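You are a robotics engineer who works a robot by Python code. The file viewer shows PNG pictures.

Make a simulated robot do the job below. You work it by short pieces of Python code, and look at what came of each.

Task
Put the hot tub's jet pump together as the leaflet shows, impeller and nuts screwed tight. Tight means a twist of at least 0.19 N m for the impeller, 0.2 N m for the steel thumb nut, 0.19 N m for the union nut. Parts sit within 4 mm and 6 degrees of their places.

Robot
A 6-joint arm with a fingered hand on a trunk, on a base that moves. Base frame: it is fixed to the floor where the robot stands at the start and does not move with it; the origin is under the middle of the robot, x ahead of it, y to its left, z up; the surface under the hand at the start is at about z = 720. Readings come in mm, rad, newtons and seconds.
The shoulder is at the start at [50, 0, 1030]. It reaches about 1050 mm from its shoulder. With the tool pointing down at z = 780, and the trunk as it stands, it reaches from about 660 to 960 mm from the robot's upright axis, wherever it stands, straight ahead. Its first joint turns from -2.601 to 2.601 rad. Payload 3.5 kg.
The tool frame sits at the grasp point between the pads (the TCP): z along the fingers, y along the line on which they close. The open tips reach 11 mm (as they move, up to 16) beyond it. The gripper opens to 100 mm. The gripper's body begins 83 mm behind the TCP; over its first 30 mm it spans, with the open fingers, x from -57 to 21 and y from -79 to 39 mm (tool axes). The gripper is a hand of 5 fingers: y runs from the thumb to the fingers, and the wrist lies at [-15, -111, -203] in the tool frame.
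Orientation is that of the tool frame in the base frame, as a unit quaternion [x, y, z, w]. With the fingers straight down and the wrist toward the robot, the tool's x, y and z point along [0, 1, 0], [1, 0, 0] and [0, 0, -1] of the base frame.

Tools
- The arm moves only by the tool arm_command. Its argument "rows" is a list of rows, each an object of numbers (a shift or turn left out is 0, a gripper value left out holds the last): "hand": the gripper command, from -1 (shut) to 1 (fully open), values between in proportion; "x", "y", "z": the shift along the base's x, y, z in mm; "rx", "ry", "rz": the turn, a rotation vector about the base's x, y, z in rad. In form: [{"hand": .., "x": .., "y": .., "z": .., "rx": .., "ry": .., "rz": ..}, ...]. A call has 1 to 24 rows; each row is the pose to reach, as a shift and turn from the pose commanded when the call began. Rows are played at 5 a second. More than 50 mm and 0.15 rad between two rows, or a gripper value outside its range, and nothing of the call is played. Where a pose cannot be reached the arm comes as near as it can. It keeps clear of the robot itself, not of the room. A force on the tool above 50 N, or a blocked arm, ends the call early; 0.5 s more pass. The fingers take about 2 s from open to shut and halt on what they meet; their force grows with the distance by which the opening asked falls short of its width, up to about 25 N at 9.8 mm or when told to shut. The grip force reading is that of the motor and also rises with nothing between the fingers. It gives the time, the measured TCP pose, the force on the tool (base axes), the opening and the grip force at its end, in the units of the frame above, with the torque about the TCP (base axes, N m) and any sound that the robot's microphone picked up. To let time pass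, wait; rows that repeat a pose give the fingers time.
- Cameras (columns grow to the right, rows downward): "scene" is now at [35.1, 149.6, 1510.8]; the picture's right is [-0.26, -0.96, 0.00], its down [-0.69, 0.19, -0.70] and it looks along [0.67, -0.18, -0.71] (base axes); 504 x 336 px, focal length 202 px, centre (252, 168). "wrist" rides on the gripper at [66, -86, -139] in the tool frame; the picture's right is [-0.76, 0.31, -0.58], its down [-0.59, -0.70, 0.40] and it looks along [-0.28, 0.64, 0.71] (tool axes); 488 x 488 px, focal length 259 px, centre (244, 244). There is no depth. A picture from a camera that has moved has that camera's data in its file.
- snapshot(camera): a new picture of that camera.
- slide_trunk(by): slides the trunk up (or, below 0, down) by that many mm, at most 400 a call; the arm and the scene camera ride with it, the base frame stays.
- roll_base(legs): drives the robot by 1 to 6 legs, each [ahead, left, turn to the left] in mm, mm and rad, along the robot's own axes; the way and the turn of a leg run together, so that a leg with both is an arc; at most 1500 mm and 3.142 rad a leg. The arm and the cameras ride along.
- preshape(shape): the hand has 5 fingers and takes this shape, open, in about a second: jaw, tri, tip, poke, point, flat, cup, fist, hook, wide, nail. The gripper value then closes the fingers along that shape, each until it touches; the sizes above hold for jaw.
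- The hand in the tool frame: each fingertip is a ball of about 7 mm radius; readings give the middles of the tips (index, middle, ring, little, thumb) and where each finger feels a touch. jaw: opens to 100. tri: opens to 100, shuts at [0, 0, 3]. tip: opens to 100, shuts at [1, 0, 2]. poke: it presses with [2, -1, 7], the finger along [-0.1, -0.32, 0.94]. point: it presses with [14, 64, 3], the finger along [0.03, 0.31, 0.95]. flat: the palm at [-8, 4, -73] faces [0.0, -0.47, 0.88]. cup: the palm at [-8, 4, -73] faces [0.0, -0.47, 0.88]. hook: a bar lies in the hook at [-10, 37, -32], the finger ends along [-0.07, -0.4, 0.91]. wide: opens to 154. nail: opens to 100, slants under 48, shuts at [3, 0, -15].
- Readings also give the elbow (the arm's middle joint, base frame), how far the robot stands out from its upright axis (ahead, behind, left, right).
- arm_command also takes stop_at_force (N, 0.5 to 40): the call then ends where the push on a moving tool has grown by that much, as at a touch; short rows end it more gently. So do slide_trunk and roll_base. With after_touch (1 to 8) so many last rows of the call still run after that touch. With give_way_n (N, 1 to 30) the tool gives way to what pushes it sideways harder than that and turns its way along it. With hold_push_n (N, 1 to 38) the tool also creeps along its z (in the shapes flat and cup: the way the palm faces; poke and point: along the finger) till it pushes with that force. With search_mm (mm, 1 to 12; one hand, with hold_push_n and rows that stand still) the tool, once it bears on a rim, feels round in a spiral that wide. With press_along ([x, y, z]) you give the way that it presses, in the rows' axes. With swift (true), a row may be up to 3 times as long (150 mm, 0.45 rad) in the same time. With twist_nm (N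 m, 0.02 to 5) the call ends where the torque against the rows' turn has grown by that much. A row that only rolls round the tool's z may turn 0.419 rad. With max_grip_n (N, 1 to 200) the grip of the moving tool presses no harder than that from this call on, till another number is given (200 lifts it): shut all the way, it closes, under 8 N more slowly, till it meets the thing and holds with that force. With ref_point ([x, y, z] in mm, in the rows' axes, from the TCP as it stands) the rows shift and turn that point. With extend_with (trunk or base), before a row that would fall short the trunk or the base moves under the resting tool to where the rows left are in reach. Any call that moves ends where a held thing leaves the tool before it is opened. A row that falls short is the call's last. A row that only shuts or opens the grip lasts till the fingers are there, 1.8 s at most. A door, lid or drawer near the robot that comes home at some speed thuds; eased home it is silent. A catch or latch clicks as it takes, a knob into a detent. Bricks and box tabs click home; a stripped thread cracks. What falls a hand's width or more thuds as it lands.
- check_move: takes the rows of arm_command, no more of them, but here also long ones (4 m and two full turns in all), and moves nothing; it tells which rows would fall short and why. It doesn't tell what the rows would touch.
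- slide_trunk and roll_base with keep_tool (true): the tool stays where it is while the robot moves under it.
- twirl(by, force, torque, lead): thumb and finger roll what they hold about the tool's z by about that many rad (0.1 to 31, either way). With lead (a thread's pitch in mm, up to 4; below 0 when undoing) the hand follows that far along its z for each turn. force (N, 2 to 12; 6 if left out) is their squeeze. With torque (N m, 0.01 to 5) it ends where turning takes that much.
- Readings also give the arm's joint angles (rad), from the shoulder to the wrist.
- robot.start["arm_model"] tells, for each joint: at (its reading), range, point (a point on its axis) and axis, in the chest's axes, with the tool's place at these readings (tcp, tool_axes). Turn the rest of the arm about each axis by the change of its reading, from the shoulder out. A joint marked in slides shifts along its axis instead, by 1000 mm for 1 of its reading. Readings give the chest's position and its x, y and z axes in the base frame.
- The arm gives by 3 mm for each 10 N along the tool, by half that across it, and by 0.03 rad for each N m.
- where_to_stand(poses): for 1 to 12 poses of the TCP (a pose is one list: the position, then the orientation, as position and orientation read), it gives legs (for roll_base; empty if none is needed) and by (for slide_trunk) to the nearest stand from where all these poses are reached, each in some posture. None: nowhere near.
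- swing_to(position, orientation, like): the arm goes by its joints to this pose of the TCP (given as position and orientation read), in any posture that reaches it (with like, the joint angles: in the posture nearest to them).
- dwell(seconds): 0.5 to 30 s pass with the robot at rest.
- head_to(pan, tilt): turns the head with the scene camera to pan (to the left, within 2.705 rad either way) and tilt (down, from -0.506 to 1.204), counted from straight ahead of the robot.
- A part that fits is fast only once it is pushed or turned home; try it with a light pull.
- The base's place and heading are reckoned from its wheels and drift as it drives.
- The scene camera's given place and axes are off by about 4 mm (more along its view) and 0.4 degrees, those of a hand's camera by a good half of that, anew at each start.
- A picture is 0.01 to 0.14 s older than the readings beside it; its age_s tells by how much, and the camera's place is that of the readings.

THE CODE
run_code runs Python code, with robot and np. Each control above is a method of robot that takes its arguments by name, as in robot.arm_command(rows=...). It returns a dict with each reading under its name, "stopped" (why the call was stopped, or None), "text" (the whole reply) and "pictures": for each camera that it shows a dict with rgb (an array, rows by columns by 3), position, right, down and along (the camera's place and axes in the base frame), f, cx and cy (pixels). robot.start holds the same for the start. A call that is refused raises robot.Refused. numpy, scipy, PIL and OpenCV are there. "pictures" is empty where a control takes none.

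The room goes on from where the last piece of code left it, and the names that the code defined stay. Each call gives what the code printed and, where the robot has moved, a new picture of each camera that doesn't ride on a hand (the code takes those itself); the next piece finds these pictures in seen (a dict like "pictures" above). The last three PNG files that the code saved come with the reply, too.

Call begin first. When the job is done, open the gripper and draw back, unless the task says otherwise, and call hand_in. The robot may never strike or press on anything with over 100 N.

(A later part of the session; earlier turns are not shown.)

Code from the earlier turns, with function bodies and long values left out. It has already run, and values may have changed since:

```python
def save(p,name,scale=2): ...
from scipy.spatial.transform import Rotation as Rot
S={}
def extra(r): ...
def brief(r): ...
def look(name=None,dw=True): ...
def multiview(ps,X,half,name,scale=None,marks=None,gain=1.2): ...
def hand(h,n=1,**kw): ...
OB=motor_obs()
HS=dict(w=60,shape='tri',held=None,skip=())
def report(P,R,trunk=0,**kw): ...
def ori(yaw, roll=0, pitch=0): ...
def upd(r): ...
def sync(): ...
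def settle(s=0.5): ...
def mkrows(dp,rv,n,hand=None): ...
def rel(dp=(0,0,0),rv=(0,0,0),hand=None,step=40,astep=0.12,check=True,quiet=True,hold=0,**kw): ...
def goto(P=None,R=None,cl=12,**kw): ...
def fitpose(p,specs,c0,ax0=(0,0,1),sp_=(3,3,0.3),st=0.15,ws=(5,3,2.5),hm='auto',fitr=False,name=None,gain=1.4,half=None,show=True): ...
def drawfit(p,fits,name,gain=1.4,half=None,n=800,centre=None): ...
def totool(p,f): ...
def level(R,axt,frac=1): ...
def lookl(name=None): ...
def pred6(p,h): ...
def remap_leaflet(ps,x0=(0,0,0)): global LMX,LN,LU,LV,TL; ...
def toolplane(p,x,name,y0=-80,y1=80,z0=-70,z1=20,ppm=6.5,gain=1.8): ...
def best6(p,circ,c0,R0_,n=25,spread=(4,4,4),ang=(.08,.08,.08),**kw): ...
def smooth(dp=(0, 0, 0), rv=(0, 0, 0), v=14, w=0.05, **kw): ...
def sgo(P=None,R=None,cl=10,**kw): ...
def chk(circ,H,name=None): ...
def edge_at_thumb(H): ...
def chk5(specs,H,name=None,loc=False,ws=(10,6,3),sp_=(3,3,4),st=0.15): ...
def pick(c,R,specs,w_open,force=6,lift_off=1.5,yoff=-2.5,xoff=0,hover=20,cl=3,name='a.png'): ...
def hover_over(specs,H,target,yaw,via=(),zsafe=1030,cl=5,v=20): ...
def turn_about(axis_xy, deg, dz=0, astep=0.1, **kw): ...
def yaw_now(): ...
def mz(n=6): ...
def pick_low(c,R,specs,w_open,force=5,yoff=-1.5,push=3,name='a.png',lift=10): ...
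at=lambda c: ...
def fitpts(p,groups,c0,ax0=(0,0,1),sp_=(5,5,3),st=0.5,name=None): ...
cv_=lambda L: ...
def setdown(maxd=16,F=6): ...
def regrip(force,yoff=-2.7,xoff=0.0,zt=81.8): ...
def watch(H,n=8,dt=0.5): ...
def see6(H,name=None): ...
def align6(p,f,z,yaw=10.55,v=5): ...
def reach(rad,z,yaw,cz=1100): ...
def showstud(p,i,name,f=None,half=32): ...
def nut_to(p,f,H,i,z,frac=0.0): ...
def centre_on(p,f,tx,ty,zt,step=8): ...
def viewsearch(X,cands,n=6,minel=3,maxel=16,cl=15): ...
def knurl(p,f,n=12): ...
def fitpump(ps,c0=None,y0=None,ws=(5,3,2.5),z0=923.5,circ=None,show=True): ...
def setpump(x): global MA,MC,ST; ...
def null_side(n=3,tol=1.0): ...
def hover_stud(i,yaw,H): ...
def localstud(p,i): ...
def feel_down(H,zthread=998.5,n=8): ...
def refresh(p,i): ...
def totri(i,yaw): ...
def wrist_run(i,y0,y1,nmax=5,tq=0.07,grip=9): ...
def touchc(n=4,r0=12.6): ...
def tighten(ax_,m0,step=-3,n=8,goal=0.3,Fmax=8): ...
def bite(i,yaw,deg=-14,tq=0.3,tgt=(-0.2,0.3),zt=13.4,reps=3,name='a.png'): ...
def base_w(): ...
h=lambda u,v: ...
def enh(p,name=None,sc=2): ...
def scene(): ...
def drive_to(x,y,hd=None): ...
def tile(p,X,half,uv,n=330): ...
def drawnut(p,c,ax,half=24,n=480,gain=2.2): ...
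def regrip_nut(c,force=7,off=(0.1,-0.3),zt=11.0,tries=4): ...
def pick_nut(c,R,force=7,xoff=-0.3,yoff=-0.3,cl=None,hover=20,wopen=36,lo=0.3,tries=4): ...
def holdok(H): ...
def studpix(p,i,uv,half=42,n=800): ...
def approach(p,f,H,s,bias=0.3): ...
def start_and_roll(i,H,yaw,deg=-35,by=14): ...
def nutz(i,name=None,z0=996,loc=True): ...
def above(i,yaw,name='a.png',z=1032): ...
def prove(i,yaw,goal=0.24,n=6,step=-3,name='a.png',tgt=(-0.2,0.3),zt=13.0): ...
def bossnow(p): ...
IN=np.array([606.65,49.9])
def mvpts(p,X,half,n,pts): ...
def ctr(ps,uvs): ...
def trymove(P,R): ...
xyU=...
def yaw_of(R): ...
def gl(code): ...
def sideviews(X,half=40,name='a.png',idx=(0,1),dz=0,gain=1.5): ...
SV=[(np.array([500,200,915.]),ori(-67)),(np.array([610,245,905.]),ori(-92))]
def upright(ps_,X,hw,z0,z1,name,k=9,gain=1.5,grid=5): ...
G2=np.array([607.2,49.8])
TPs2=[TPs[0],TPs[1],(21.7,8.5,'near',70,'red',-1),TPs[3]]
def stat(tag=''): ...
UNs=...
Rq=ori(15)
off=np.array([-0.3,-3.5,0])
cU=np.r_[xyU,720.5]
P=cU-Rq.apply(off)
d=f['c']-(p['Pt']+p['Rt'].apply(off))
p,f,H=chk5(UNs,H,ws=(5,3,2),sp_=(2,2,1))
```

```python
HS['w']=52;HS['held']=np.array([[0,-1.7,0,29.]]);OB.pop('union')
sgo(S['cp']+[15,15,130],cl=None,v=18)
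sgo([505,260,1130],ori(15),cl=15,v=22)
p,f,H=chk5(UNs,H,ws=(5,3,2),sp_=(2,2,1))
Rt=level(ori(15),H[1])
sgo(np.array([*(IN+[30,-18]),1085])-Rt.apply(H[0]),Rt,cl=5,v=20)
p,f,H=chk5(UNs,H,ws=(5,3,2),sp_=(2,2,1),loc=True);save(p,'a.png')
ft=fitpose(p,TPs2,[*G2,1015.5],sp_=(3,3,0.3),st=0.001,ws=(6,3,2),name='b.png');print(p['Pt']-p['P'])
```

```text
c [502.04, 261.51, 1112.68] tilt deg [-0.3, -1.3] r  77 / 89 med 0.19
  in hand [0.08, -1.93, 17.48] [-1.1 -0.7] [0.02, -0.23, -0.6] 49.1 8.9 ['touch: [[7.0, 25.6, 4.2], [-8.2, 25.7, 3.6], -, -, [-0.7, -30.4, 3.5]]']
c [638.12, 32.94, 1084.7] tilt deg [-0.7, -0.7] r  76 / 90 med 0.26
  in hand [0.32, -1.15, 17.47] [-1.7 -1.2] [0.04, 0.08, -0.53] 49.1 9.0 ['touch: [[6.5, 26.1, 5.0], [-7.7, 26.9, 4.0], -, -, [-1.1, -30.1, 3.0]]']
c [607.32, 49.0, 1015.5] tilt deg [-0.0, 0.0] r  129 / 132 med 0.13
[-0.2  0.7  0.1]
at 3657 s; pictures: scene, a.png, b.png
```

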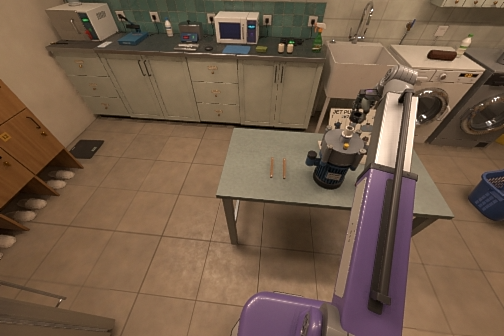

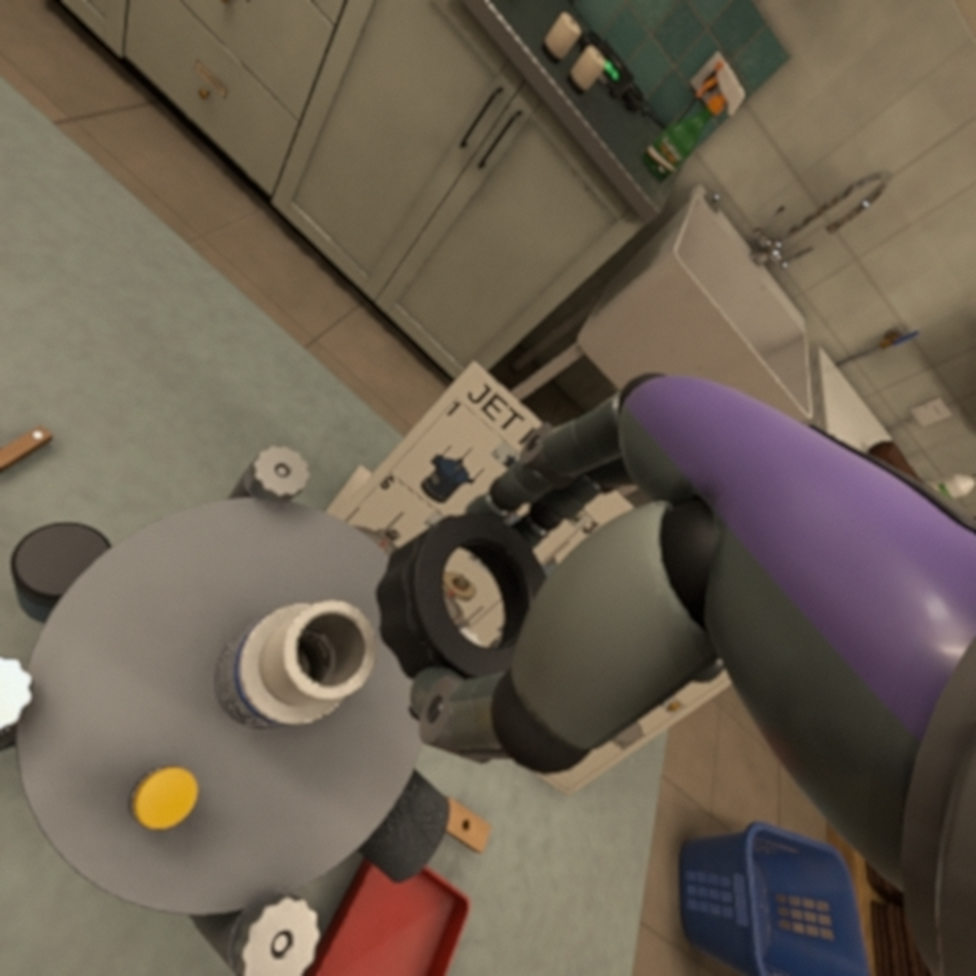

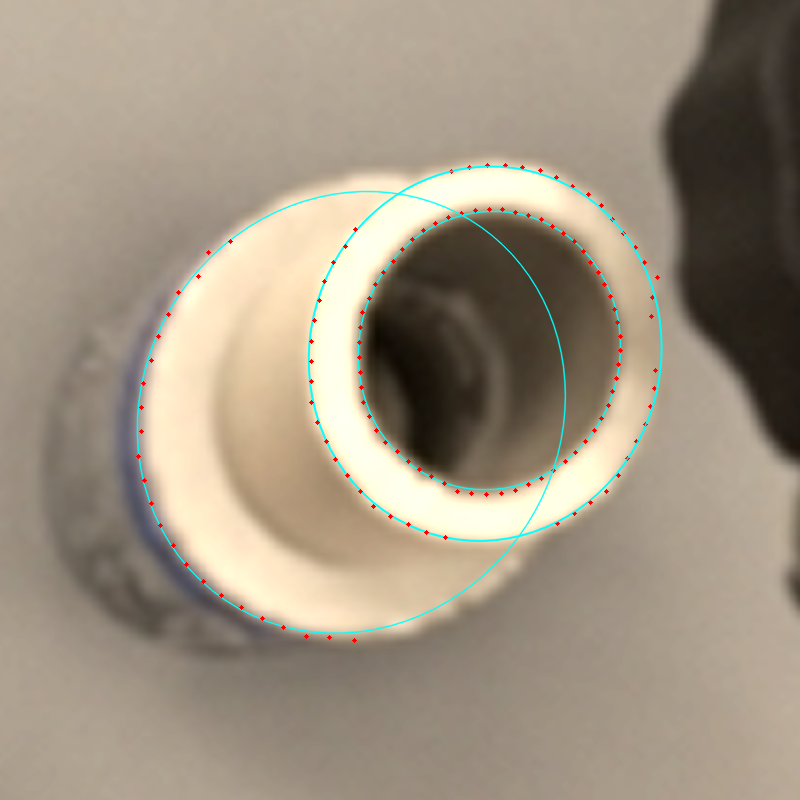

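```python
T2=np.array([607.1,49.2])
Hm=(np.array([-0.2,-1.7,17.5]),np.array([-0.012,-0.012,-1]))
Rt=level(ori(15),Hm[1])
sgo(np.array([*T2,1075])-Rt.apply(Hm[0]),Rt,cl=None,v=10)
p,f,H=chk5(UNs,Hm,ws=(5,3,2),sp_=(1,1,0.5),loc=True)
d=T2-(p['Pt']+p['Rt'].apply(Hm[0]))[:2];print(d);rel([d[0],d[1],0])
r=rel([0,0,-29],step=2,stop_at_force=2);F0=mz(2)[1]
p,f,H=chk5([UNs[0],UNs[3],UNs[4]],Hm,ws=(5,3,2),sp_=(1,1,0.5),loc=True)
multiview([p],[*T2,1060],36,'a.png',scale=800,gain=1.5)
multiview([p],[*T2,1060],36,'b.png',scale=800,gain=1.5,marks=[(*T2,1059.5,16.35),(*T2,1059.5,12.15),(*(f['c']+23*f['ax']),17.4)])
```

```text
c [607.12, 50.83, 1074.97] tilt deg [0.5, -0.6] r  74 / 92 med 0.25
  in hand [0.27, -1.38, 17.44] [-1.4 -0.6] [0.15, 0.02, -0.45] 49.5 8.9 ['touch: [[6.8, 27.7, 4.0], [-7.6, 27.0, 3.7], -, -, [-0.7, -29.9, 3.0]]']
[ 0.2 -1.1]
c [607.11, 49.62, 1046.02] tilt deg [1.1, 0.6] r  35 / 44 med 0.23
  in hand [-0.17, -1.8, 17.41] [-0.3  0.3] [-0.47, -0.5, -0.62] 49.0 9.1 ['touch: [[7.1, 26.8, 3.9], [-7.5, 27.1, 4.5], -, -, [-0.6, -30.1, 2.7]]']
at 3664 s; pictures: scene, a.png, b.png
```

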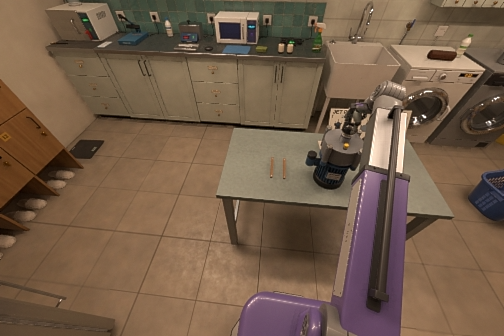

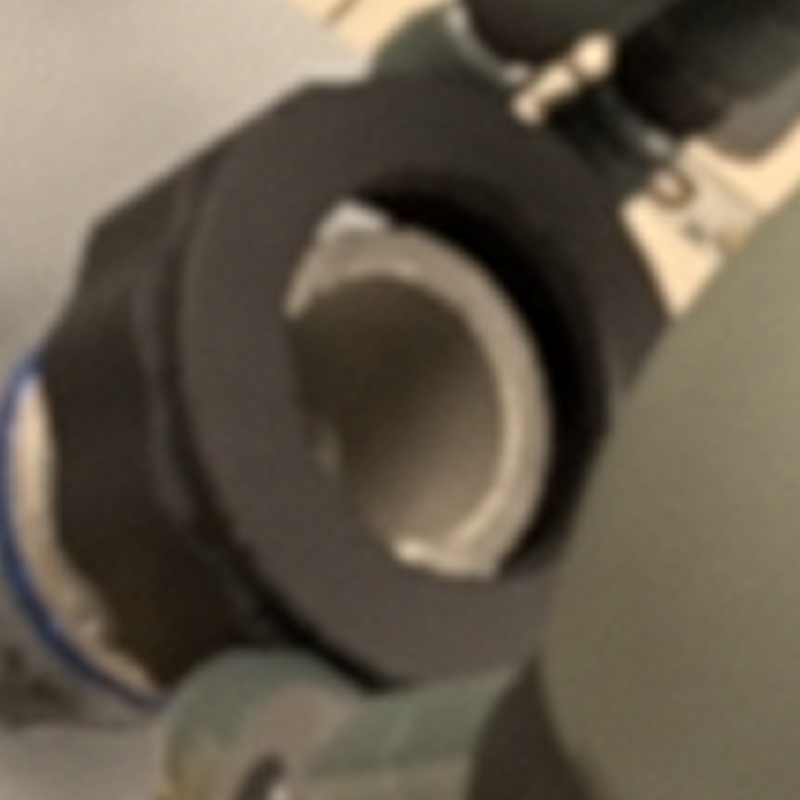

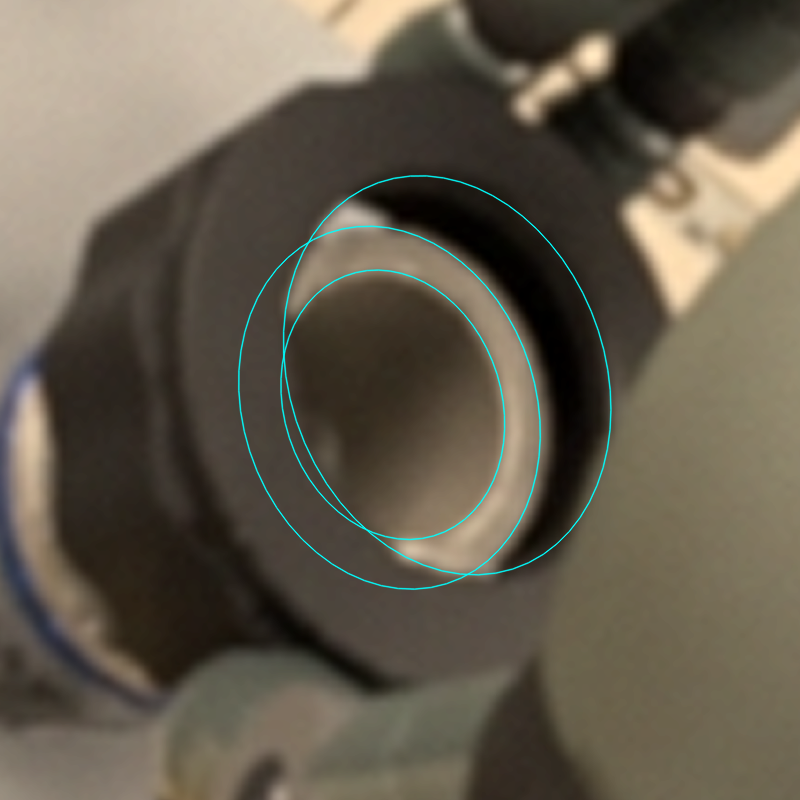

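```python
rel([-0.3,-0.5,0]);F0=mz(2)[1]
for k in range(8):
    r=rel([0,0,-4],step=0.5,stop_at_force=2.0);F=stat('bottom %.1f'%(r['position'][2]-17.5))
    if np.linalg.norm(F)>1.3 or r['stopped']: break
p=lookl();multiview([p],[*T2,S['r']['position'][2]],42,'a.png',scale=800,gain=1.5)
```

```text
bottom 1042.3 [ 609.    49.1 1060.3] cmd [ 608.7   48.5 1059.5] [-0.4 -0.   0. ] [ 0.  0. -0.] 49.0 8.9 []
bottom 1038.1 [ 609.1   50.2 1055.7] cmd [ 608.7   48.5 1055.5] [ 0.2 -0.3 -0.1] [0. 0. 0.] 49.0 9.4 []
bottom 1034.3 [ 609.    49.5 1051.9] cmd [ 608.7   48.5 1051.5] [-0.1 -0.1  0.1] [-0.  0. -0.] 49.0 9.5 []
bottom 1029.2 [ 608.    48.3 1046.8] cmd [ 608.7   48.5 1047.5] [-0.1 -0.2 -0. ] [ 0. -0.  0.] 49.0 9.2 []
bottom 1025.9 [ 608.6   50.2 1043.5] cmd [ 608.7   48.5 1043.5] [ 0.2 -0.  -0. ] [-0. -0.  0.] 50.8 8.8 []
bottom 1021.7 [ 608.6   48.1 1039.2] cmd [ 608.7   48.5 1039.5] [-0.2 -0.1 -0. ] [0. 0. 0.] 47.0 9.0 []
bottom 1018.7 [ 608.1   49.1 1036.3] cmd [ 608.7   48.5 1035.5] [-0.1  0.5  1.2] [0. 0. 0.] 45.9 9.8 []
t 3688.2 pos [ 608.    49.6 1035.9] F [0.0, 1.1, 0.9] M [0.02, -0.03, 0.0] w 45.1 g 9.0 stop stopped in row 6: the force on the tool changed by as much as was asked; the commanded pose now lies on the row's line, as far along as the tool got ['touch: [[7.8, 25.8, 3.5], [-7.6, 26.1, 4.3], -, -, [0.4, -29.6, 3.5]]', "stopped in row 6: the force on the tool changed by as much as was asked; the commanded pose now lies on the row's line, as far along as the tool got"]
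bottom 1018.4 [ 608.5   49.7 1035.5] cmd [ 608.    49.6 1035.9] [0.  0.8 1. ] [ 0.1 -0.  -0. ] 45.1 8.4 []
at 3690 s; pictures: scene, a.png
```

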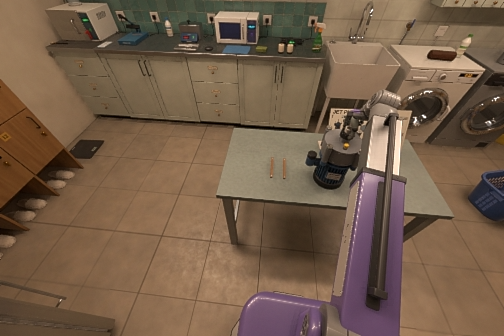

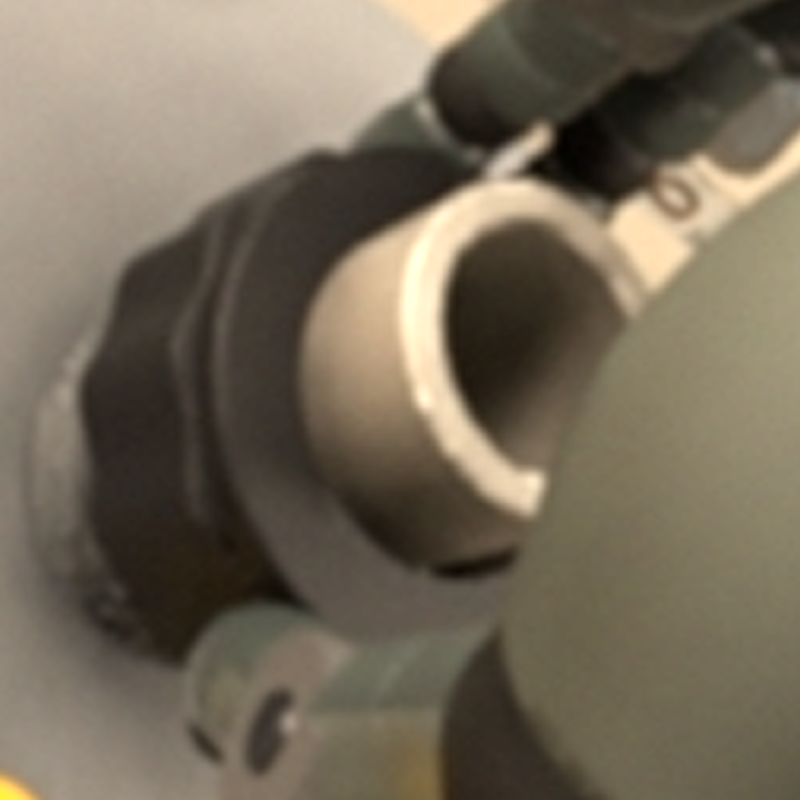

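```python
rel([0,0.4,-0.8],step=0.4);m0=np.zeros(3);mm,F=mz(6);m0=mm;print(mm,F)
AX=(S['cp']+S['cR'].apply([-0.2,-1.7,0]))[:2];print(AX)
def turnstep(deg,dz=0,astep=0.07,**kw):
    a=np.radians(deg);o=S['cp']-np.r_[AX,S['cp'][2]];n=int(np.ceil(abs(a)/astep));rows=[]
    for i in range(1,n+1):
        b=a*i/n;dp=Rot.from_rotvec([0,0,b]).apply(o)-o+[0,0,dz*i/n];rows+=mkrows(dp,[0,0,b],1)
    c=robot.check_move(rows=rows)['text']
    if not c.startswith('every row'): raise RuntimeError(c)
    r=upd(robot.arm_command(rows=rows,**kw));S['cp']=S['cp']+dp;S['cR']=Rot.from_rotvec([0,0,a])*S['cR']
    ex=[e for e in extra(r) if 'touch' not in e]
    if ex: print('   !!',ex)
    if r['stopped']: sync()
    return r
for k in range(5):
    r=turnstep(-18,-0.1);m,F=mz(3);r=S['r']
    print('yaw %.0f z %.1f Mz %.3f'%(yaw_now(),r['position'][2],m[2]-m0[2]),F.round(1),r['gripper_width'],r['grip_force'],extra(r))
    if m[2]-m0[2]>0.12 or np.hypot(*F[:2])>4: break
p=look();multiview([p],[*T2,1036],42,'a.png',scale=800,gain=1.5)
```

```text
[0. 0. 0.] [-0.2  1.5  2.1]
[606.4  49.3]
yaw -3 z 1034.3 Mz 0.010 [-3.7  1.6 -1.1] 45.5 9.4 ['touch: [[8.3, 25.1, 3.9], [-7.8, 26.1, 4.5], -, -, [0.4, -30.5, 2.6]]']
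at 3697 s; pictures: scene, a.png
```

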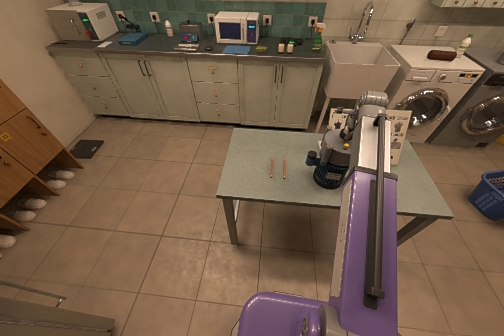

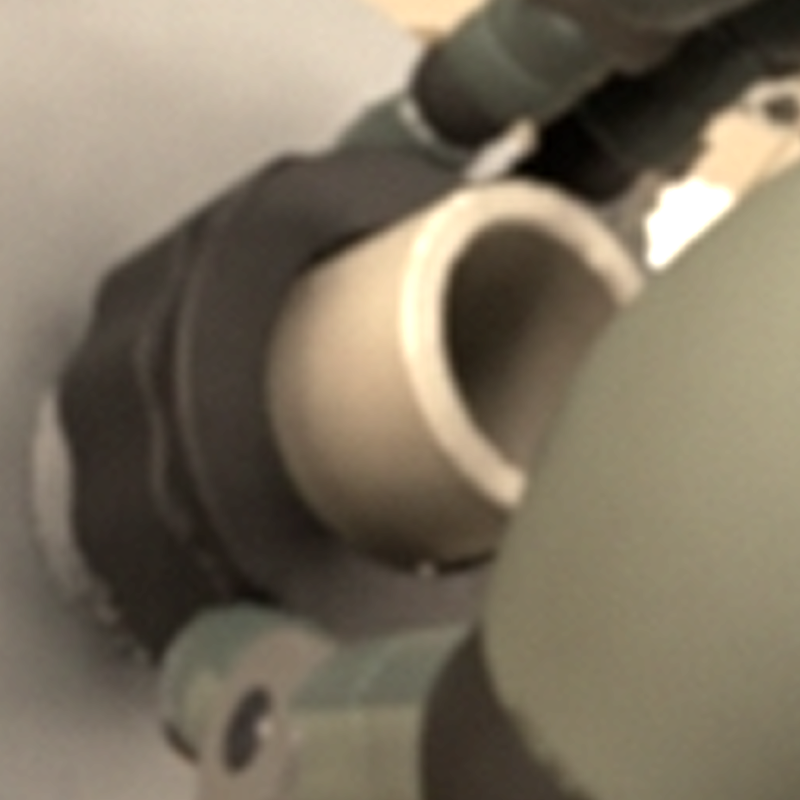

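```python
def follow(F,k=0.25,kz=0.3):
    global AX
    d=np.r_[np.clip(F[:2]*k,-1.2,1.2),np.clip((F[2]-0.5)*kz,-1,1)];rel(d);AX=AX+d[:2]
follow(F);m,F=mz(2);print(F.round(1))
while yaw_now()>-75:
    if np.linalg.norm(F-[0,0,0.5])>1.2: follow(F)
    r=turnstep(-20,-0.11);m,F=mz(3);r=S['r']
    print('yaw %.0f z %.1f Mz %.3f'%(yaw_now(),r['position'][2],m[2]-m0[2]),F.round(1),AX.round(1),r['gripper_width'],r['grip_force'],extra(r))
    if m[2]-m0[2]>0.12 or np.hypot(*F[:2])>6: break
p=look();multiview([p],[*T2,1036],42,'a.png',scale=800,gain=1.5)
```

```text
[-1.7  1.7 -0.6]
yaw -23 z 1034.6 Mz 0.020 [0.1 2.6 0.4] [605.   50.2] 46.1 8.8 ['touch: [[7.5, 26.0, 3.8], [-7.8, 27.3, 4.1], -, -, [0.3, -30.7, 3.8]]']
yaw -43 z 1034.5 Mz 0.023 [2.6 1.3 0.4] [605.1  50.8] 46.1 8.4 ['touch: [[8.0, 26.2, 3.5], [-7.8, 26.3, 4.4], -, -, [-0.5, -30.0, 3.3]]']
yaw -63 z 1034.4 Mz 0.013 [ 0.8 -1.5  0.2] [605.7  51.1] 46.1 8.9 ['touch: [[8.2, 26.0, 3.2], [-8.4, 26.9, 4.3], -, -, [0.6, -30.0, 3.1]]']
yaw -83 z 1033.3 Mz 0.007 [ 0.8 -1.3  1. ] [605.9  50.8] 46.1 8.7 ['touch: [[7.3, 26.4, 4.2], [-7.7, 26.4, 3.9], -, -, [-0.1, -30.1, 2.9]]']
at 3712 s; pictures: scene, a.png
```

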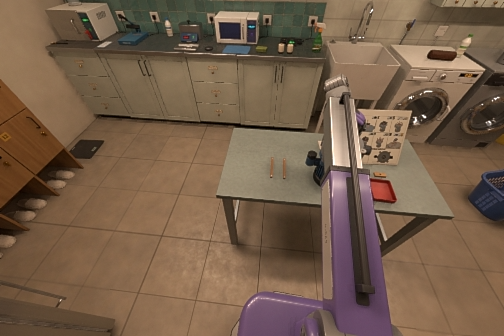

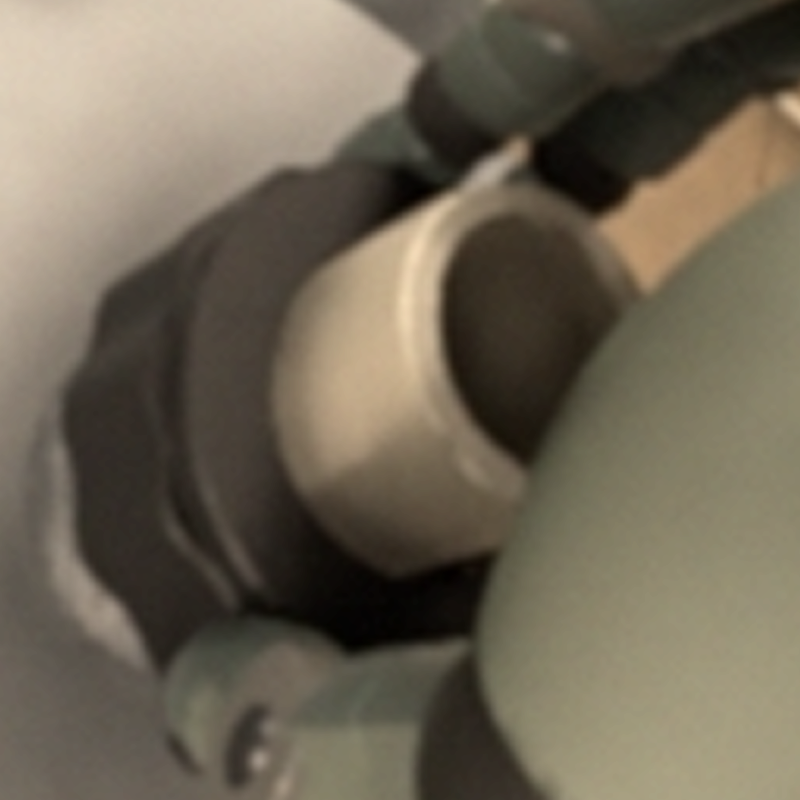

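```python
HS['held']=None
hand(70/50-1,3,max_grip_n=200);settle();F0=mz(2)[1];print(F0,S['r']['gripper_width'])
UNt=[(27.0,23,'near',60,'gray',-1),(28.2,0,'near',55,'gray',1),(16.4,23,'near',60,'gray',-1)]
TT=[(12.15,44,'all',180,'gray',1),(16.3,44,'near',60,'gray',-1)]
def seenut(name=None,zb=1014):
    p=look();t=fitpose(p,TT,[*T2,1015.5],sp_=(3,3,0.01),st=0.001,ws=(5,3,2),show=False)
    f=fitpose(p,UNt,[*t['c'][:2],zb],sp_=(0.3,0.3,4),st=0.001,ws=(6,3,2),show=False)
    print('tube',t['c'].round(1),t['n'],'/',t['N'],'in tool',totool(p,t)[0].round(1),'| nut bottom %.2f'%f['c'][2],f['n'],'/',f['N'],totool(p,f)[0].round(1))
    if name: drawfit(p,[f,t],name,1.6)
    return p,t,f
p,t,f=seenut('a.png')
AX=(S['cp']+S['cR'].apply([-0.2,-1.7,0]))[:2];print(AX)
turnstep(80,0,astep=0.12,stop_at_force=4);p,t,f=seenut()
turnstep(80-yaw_now(),0,astep=0.12,stop_at_force=4);p,t,f=seenut('b.png');brief(S['r'])
```

```text
[-0.   0.6  0. ] 70.5
tube [ 607.5   50.  1015.5] 43 / 53 in tool [ 0.2 -0.6 17. ] | nut bottom 1014.56 36 / 58 [-0.1 -0.7 18. ]
[605.9  50.8]
tube [ 605.7   49.9 1015.5] 49 / 50 in tool [-1.1 -3.1 16.9] | nut bottom 1013.80 50 / 61 [-1.1 -2.9 18.6]
Traceback (most recent call last):
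  File "code313", line 14, in <module>
    turnstep(80-yaw_now(),0,astep=0.12,stop_at_force=4);p,t,f=seenut('b.png');brief(S['r'])
    ~~~~~~~~^^^^^^^^^^^^^^^^^^^^^^^^^^^^^^^^^^^^^^^^^^^
  File "code311", line 8, in turnstep
    if not c.startswith('every row'): raise RuntimeError(c)
                                      ^^^^^^^^^^^^^^^^^^^^^
RuntimeError: would fall short: row 11, 12, 13 (row 11: the arm would meet the robot's body; short by 0.0 mm and 0.105 rad; the last pose is in reach with the trunk moved by 100.0 mm; with extend_with the robot looks for a place from which the rows are in reach)
fingertips at the last pose, as now bent (base frame): [[560.0, 121.0, 1029.0], [577.0, 119.0, 1029.0], [585.0, 60.0, 1075.0], [595.0, 60.0, 1082.0], [559.0, 36.0, 1031.0]]
at 3719 s; pictures: scene, a.png
```

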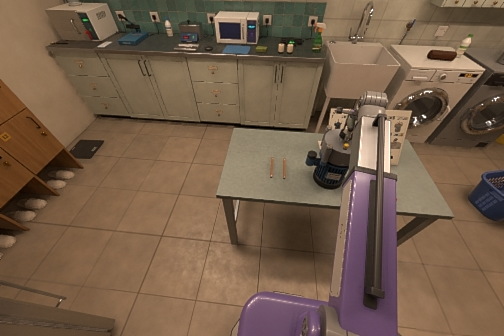

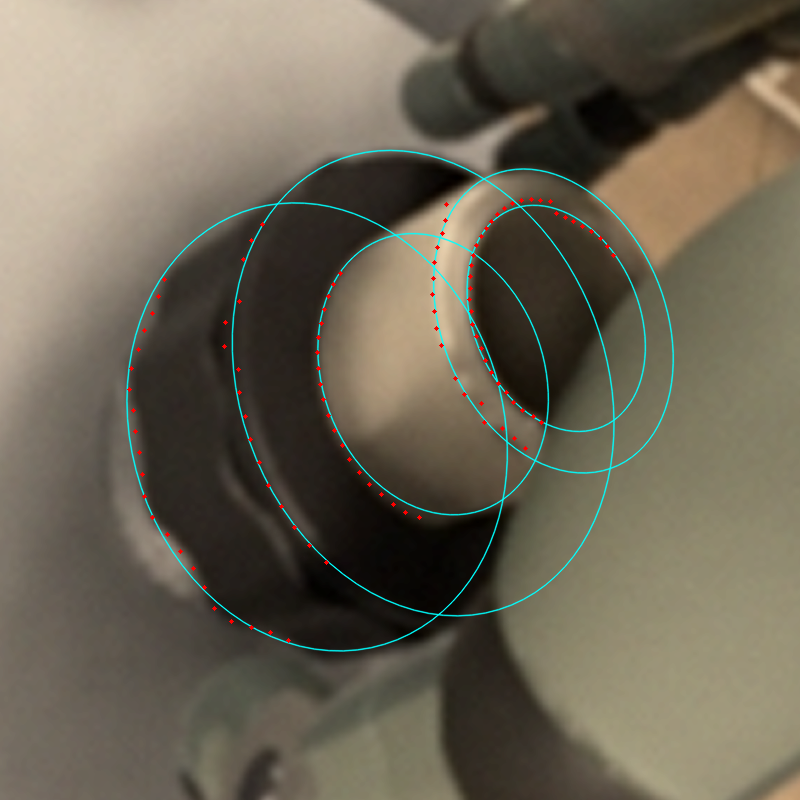

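```python
def setup(y0,zt=17.3,name=None):
    global AX
    AX=(S['cp']+S['cR'].apply([-0.2,-1.7,0]))[:2]
    while abs(y0-yaw_now())>2: turnstep(np.clip(y0-yaw_now(),-80,80),0,astep=0.12,stop_at_force=4)
    p,t,f=seenut(name);h=totool(p,f)[0];d=p['Rt'].apply(h-[-0.4,-1.7,zt]);d[2]=np.clip(d[2],-1.5,1.5);assert np.linalg.norm(d[:2])<5;rel(d);settle()
    AX=(S['cp']+S['cR'].apply([-0.2,-1.7,0]))[:2];return f
def stroke(y0=55,y1=-82,grip=9,tq=0.09):
    global m0
    setup(y0);m0=mz(4)[0]
    hand(-1,4,max_grip_n=grip);m,F=mz(2);print(' grip',F.round(1),S['r']['gripper_width'],S['r']['grip_force']);seated=False;tot=0
    while yaw_now()>y1+3:
        if np.linalg.norm(F-[0,0,0.5])>1.2: follow(F)
        d=max(-20,y1-yaw_now());r=turnstep(d,d/180);tot-=d;m,F=mz(2);r=S['r']
        print('  %d: Mz %.3f'%(tot,m[2]-m0[2]),F.round(1),r['gripper_width'],end=' |')
        if m[2]-m0[2]>tq or np.hypot(*F[:2])>6 or r['gripper_width']<38: seated=True;break
    print();hand(68/50-1,3,max_grip_n=200);settle();return seated
for k in range(2):
    s_=stroke()
    if s_: break
p,t,f=seenut('a.png');print(s_)
```

```text
tube [ 606.8   49.4 1015.5] 52 / 53 in tool [-0.5 -3.4 17.6] | nut bottom 1015.69 37 / 59 [-0.3 -3.3 17.4]
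 grip [0.3 1.2 0.3] 52.0 8.6
  20: Mz 0.040 [0.5 0.2 0.2] 49.7 |  40: Mz 0.040 [ 0.4 -1.3  0.1] 49.7 |  60: Mz 0.065 [-1.   1.1  0.1] 49.1 |  80: Mz 0.015 [-0.  -1.1 -0.2] 49.1 |  100: Mz 0.045 [-2.8  0.9 -0.1] 49.1 |  120: Mz 0.030 [-0.6  0.3 -0. ] 50.3 |  137: Mz 0.010 [-0.3  1.8  0.3] 50.7 |
tube [ 606.1   48.7 1015.5] 47 / 48 in tool [-1.5 -1.4 15.6] | nut bottom 1014.79 39 / 52 [-1.4 -1.3 16.3]
 grip [-0.4  0.8  0.1] 50.6 9.0
  20: Mz 0.042 [-0.7  0.5 -0.1] 50.5 |  40: Mz 0.048 [-1.3  1.   0. ] 50.4 |  60: Mz -0.013 [0.9 1.9 0.4] 50.5 |  80: Mz 0.028 [-0.5  0.9  0.4] 51.0 |  100: Mz 0.023 [ 0.1  0.8 -0.2] 51.0 |  120: Mz 0.048 [-0.7  2.   0.1] 50.1 |  137: Mz 0.037 [1.6 2.3 0.3] 50.3 |
tube [ 607.8   50.7 1015.5] 44 / 53 in tool [ 1.6 -1.  15.2] | nut bottom 1013.34 33 / 60 [ 1.2 -1.1 17.4]
False
at 3782 s; pictures: scene, a.png
```

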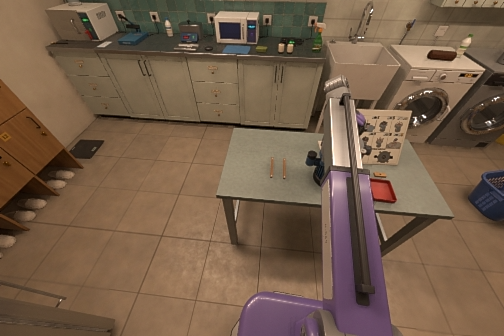

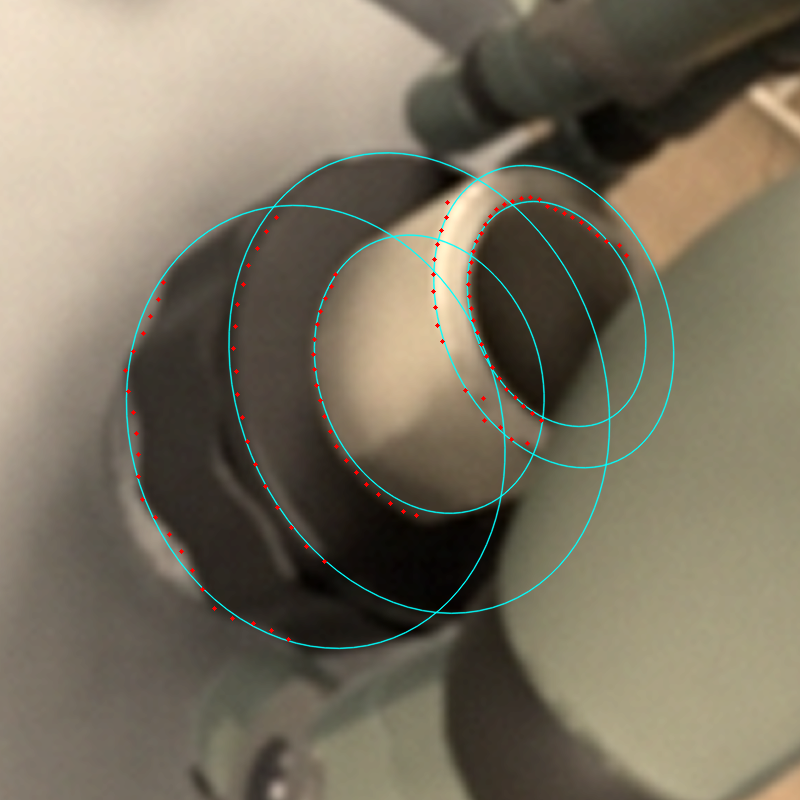

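```python
for k in range(3):
    s_=stroke()
    if s_: break
p,t,f=seenut('a.png');print(s_,yaw_now())
```

```text
tube [ 605.1   48.6 1015.5] 49 / 49 in tool [-1.3 -2.6 16.1] | nut bottom 1014.34 39 / 56 [-1.1 -2.4 17.2]
 grip [1.6 1.6 0.2] 50.8 8.7
  20: Mz 0.030 [-0.2 -0.7 -0.1] 50.5 |  40: Mz 0.005 [-0.4 -0.5  0. ] 49.8 |  60: Mz 0.025 [-0.6 -0.8 -0.2] 49.9 |  80: Mz 0.040 [-0.7  1.5  0.4] 49.6 |  100: Mz 0.030 [ 0.5 -1.3  0.3] 49.6 |  120: Mz -0.010 [-0.1 -1.2 -0.5] 49.6 |  136: Mz 0.015 [-1.3  1.2 -0.1] 49.6 |
tube [ 605.7   49.3 1015.5] 48 / 49 in tool [-0.5 -2.4 14.3] | nut bottom 1013.54 40 / 55 [-0.4 -2.3 16.3]
 grip [ 0.5  1.3 -0. ] 50.4 8.6
  20: Mz 0.022 [0.  0.3 0.2] 50.1 |  40: Mz 0.043 [-0.4 -0.1  0.4] 49.8 |  60: Mz 0.033 [ 0.2 -0.1 -0.1] 50.2 |  80: Mz 0.013 [-0.2  0.3 -0. ] 50.2 |  100: Mz 0.068 [-0.9  2.2  0. ] 49.8 |  120: Mz 0.038 [ 0.2  0.4 -0.1] 49.6 |  136: Mz 0.022 [ 1.  -1.1  0.6] 49.7 |
tube [ 606.    48.9 1015.5] 43 / 45 in tool [-2.1 -2.4 14.1] | nut bottom 1012.68 36 / 54 [-1.9 -2.2 16.9]
 grip [0.7 0.1 0.6] 52.9 9.5
  20: Mz 0.053 [-0.2 -0.   0.1] 50.7 |  40: Mz 0.022 [ 0.  -0.5  0.1] 50.7 |  60: Mz 0.053 [-1.9 -0.4  0.4] 50.1 |  80: Mz 0.018 [-2.   1.5 -0.3] 50.0 |  100: Mz 0.057 [-1.2  2.4  0.1] 50.0 |  120: Mz 0.073 [-1.3  1.3 -0. ] 50.2 |  136: Mz 0.033 [-1.5  1.8 -0.2] 50.5 |
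tube [ 606.6   49.8 1015.5] 39 / 51 in tool [ 1.9 -0.8 14.6] | nut bottom 1011.11 34 / 58 [ 1.5 -1.1 19. ]
False -81.97319588326481
at 3879 s; pictures: scene, a.png
```

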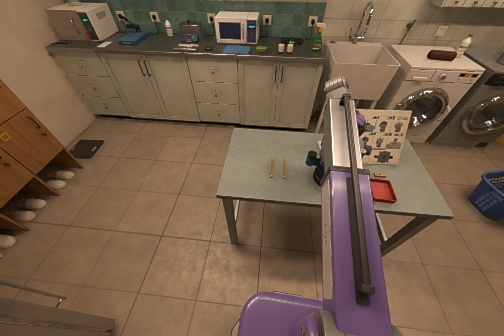

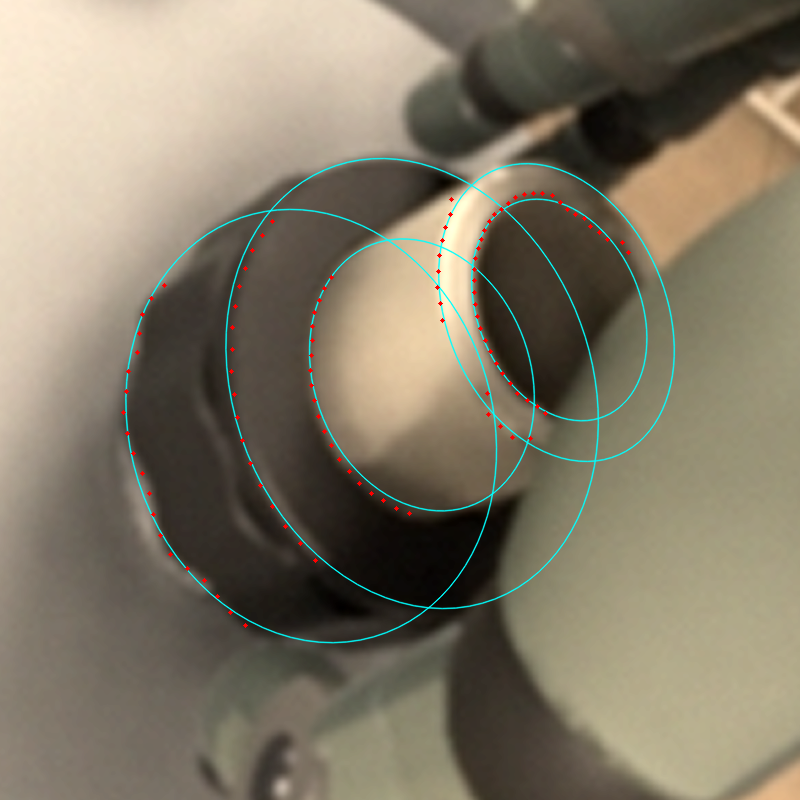

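```python
for k in range(3):
    s_=stroke(tq=0.1)
    if s_: break
p,t,f=seenut('a.png');print(s_,yaw_now())
```

```text
tube [ 606.6   49.1 1015.5] 45 / 46 in tool [-2.7 -1.1 14.7] | nut bottom 1011.87 35 / 52 [-2.5 -1.  18.3]
 grip [-0.2  0.8  0. ] 49.4 9.1
  20: Mz 0.012 [-1.6  1.3  0.2] 48.9 |  40: Mz 0.033 [ 0.3 -0.6  0.1] 49.0 |  60: Mz 0.013 [ 0.4 -1.1 -0.1] 49.0 |  80: Mz 0.012 [-1.8  0.5 -0.2] 49.0 |  100: Mz 0.002 [-0.2  1.3  2.1] 49.2 |  120: Mz -0.008 [ 0.7 -1.1 -0. ] 49.4 |  136: Mz 0.013 [0.  2.1 0.3] 49.3 |
tube [ 605.    49.2 1015.5] 44 / 47 in tool [-0.2 -3.5 11.6] | nut bottom 1011.88 32 / 58 [-0.  -3.4 15.2]
 grip [1.4 1.8 0.5] 53.6 9.2
  20: Mz 0.018 [-0.  -0.4 -0.2] 53.4 |  40: Mz 0.022 [ 0.7 -0.5  0.4] 53.3 |  60: Mz 0.037 [-1.   1.2 -0. ] 51.0 |  80: Mz 0.048 [ 1.   0.5 -0. ] 51.3 |  100: Mz 0.007 [1.  2.6 0. ] 50.1 |  120: Mz 0.023 [1.9 1.4 0. ] 49.7 |  136: Mz 0.058 [-1.1  0.6  2.7] 49.9 |
tube [ 606.5   49.2 1015.5] 44 / 45 in tool [-1.3 -3.8 11.7] | nut bottom 1010.84 33 / 54 [-1.1 -3.7 16.4]
 grip [0.7 0.8 0.3] 52.9 9.5
  20: Mz 0.077 [0.2 0.6 0. ] 52.9 |  40: Mz 0.293 [0.6 3.7 0.1] 50.4 |
tube [ 606.9   49.2 1015.5] 45 / 51 in tool [-0.2 -0.  14.2] | nut bottom 1008.77 43 / 59 [ 0.1  0.2 20.9]
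True 14.916914542621912
at 3964 s; pictures: scene, a.png
```

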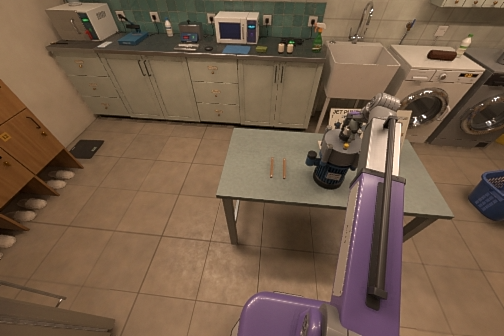

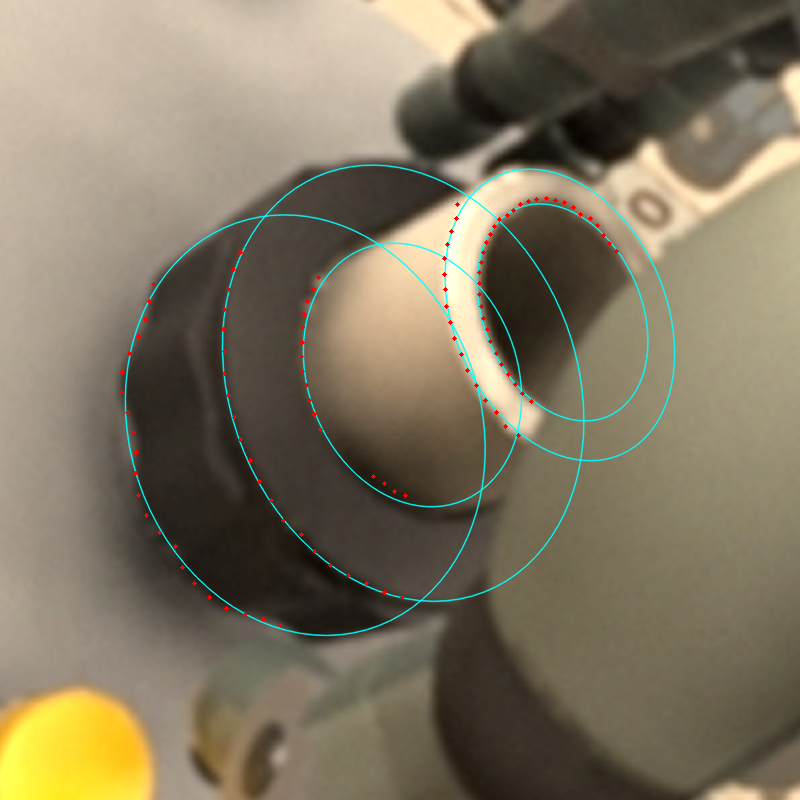

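```python
f=setup(-15,zt=18.5);p0=look();m0=mz(8)[0]
hand(-1,4,max_grip_n=12);m,F=mz(3);print(' grip',F.round(1),S['r']['gripper_width'],S['r']['grip_force'],extra(S['r']))
if np.linalg.norm(F)>1.5: follow(F)
for k in range(10):
    r=turnstep(-1.5,0);m,F=mz(5);r=S['r']
    print('yaw %.1f Mz %.3f'%(yaw_now(),m[2]-m0[2]),F.round(1),r['gripper_width'],r['grip_force'],extra(r))
    if m[2]-m0[2]>0.255 or np.hypot(*F[:2])>6: break
    if np.linalg.norm(F[:2])>2.5: follow(F,0.15,0)
hand(68/50-1,3,max_grip_n=200);settle()
f=setup(-15,zt=18.5);p1=look()
multiview([p0,p1],[*T2,1030],40,'a.png',scale=540,gain=2)
```

```text
tube [ 606.6   50.1 1015.5] 48 / 51 in tool [ 1.5 -1.4 11.9] | nut bottom 1008.59 47 / 63 [ 1.5 -1.3 18.8]
 grip [0.4 0.6 0. ] 49.4 12.0 ['touch: [[7.3, 26.6, 3.5], [-8.5, 26.2, 3.9], -, -, [-0.2, -30.1, 3.0]]']
yaw -16.3 Mz 0.081 [ 0.8 -0.2  0.2] 48.8 12.3 ['touch: [[7.1, 26.7, 4.1], [-7.4, 26.7, 4.2], -, -, [-0.7, -30.4, 3.5]]']
yaw -17.6 Mz 0.271 [2.8 0.2 0.6] 48.6 11.7 ['touch: [[7.4, 27.3, 4.0], [-8.6, 26.7, 3.6], -, -, [-1.0, -29.8, 2.6]]']
tube [ 606.9   49.3 1015.5] 45 / 48 in tool [-1.2 -0.7 13.5] | nut bottom 1008.14 44 / 61 [-1.1 -0.7 20.9]
at 3987 s; pictures: scene, a.png
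```

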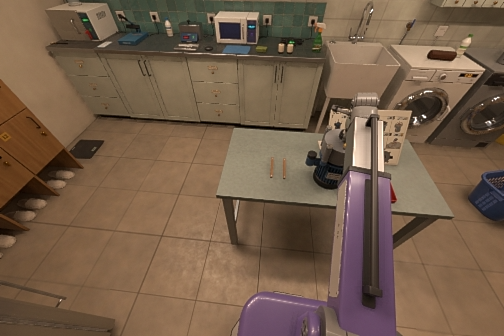

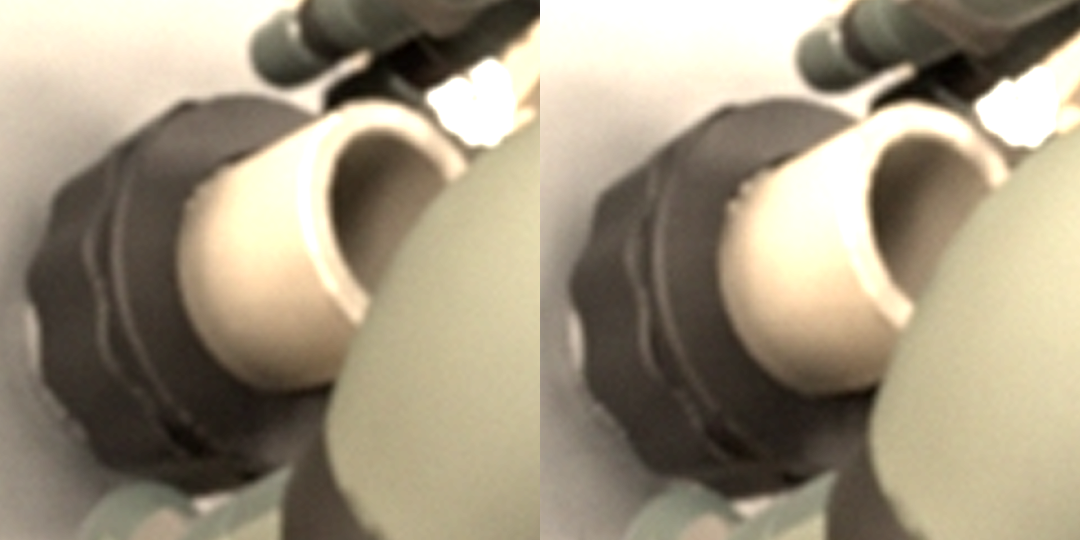

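```python
r=rel([0,0,55],step=6,stop_at_force=4);r=rel([0,0,50],step=20);HS['w']=68
OB['union']=(*IN,29.5,1008,1032)
goto([*(IN+[20,-10]),1130],ori(0),cl=20);pT=lookl('b.png');x=fitpump([pT]) if False else None
hand(40/50-1,2);HS['w']=40
P,R=SV[0];goto([P[0]+20,P[1]+15,1130],R,cl=20);goto(P+[0,15,15],R,cl=20);goto(P+[0,15,8],R,cl=20);svs4=[look()]
goto(SV[1][0]+[0,10,12],SV[1][1],cl=20);svs4.append(look())
upright(svs4,IN,36,985,1068,'a.png',k=8,gain=1.8)
```

```text
at 4004 s; pictures: scene, b.png, a.png
```

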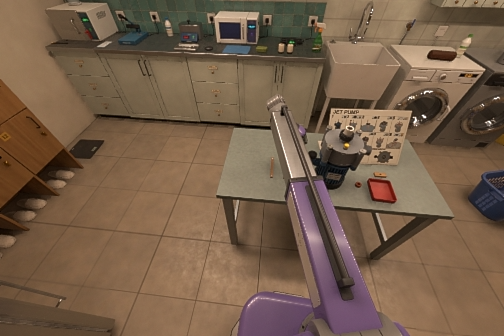

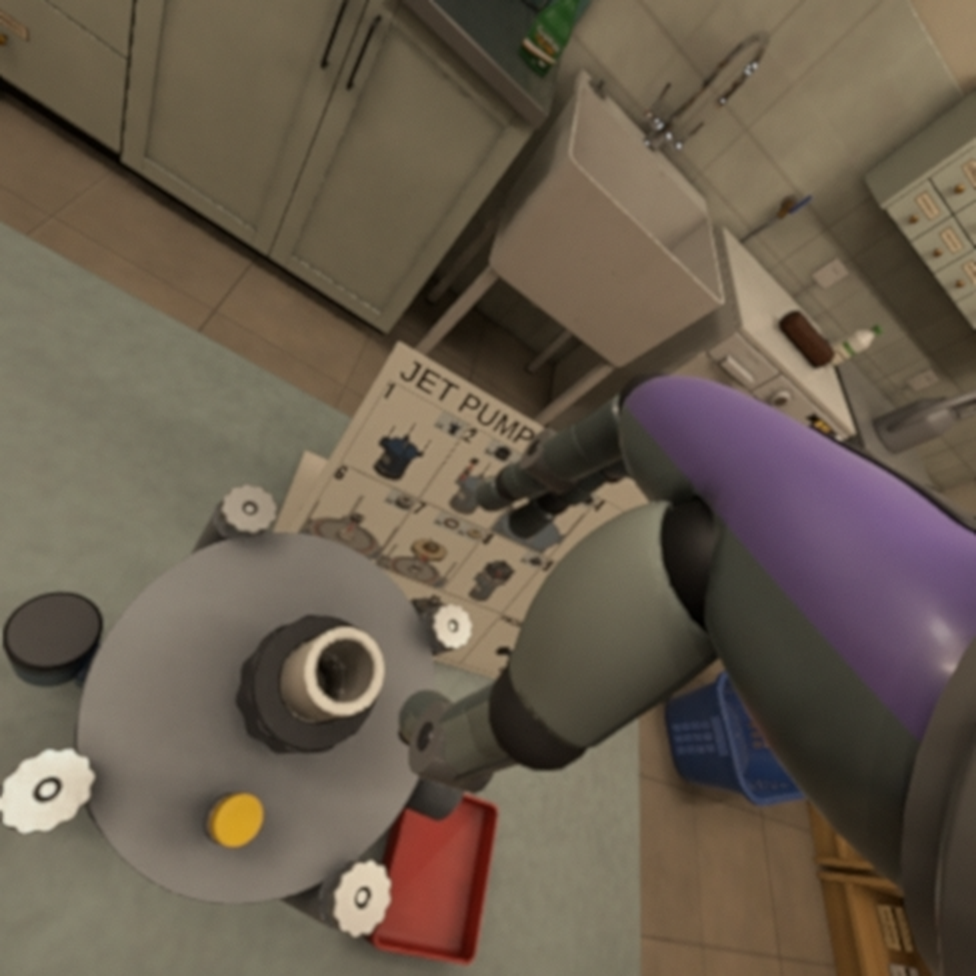

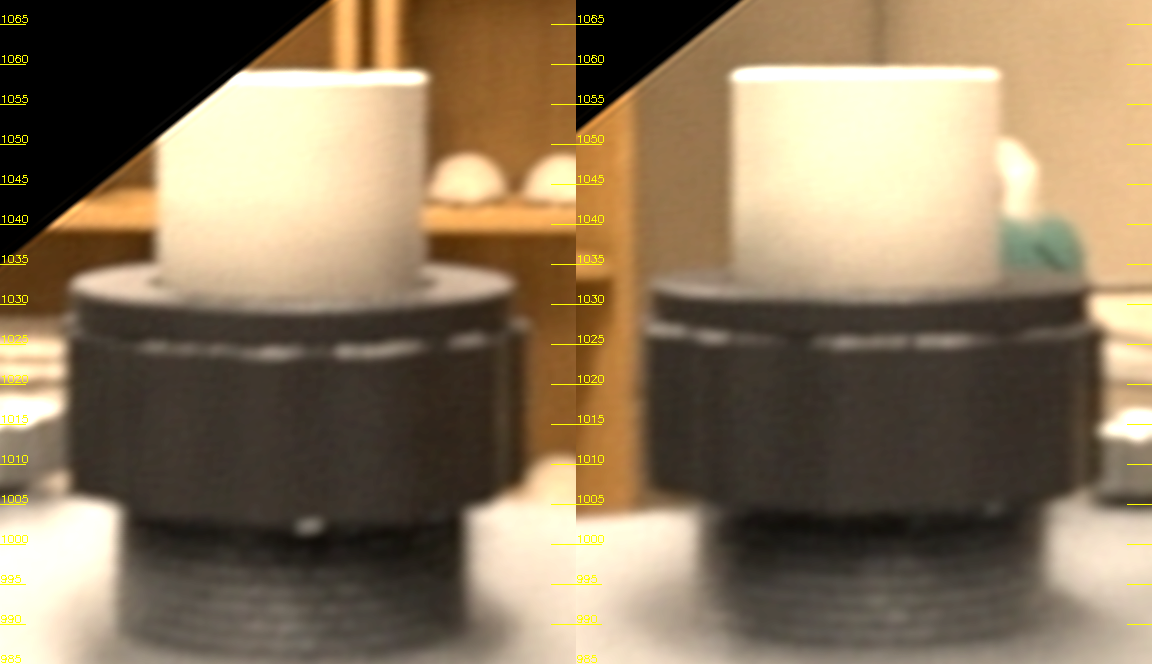

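```python
goto([590,275,940],ori(-70),cl=20);goto([590,260,1140],ori(-40),cl=20);goto([560,-150,1140],ori(10),cl=20)
fin=[]
for P,yw in (([560,-190,1000],30),([680,-170,900],0),([700,-230,860],-10)):
    try:
        goto(P,ori(yw),cl=25);fin.append(look())
    except Exception as e: print(P,e)
for q,n_ in zip(fin,'abc'): save(q,n_+'.png')
```

```text
at 4018 s; pictures: scene, a.png, b.png, c.png
```

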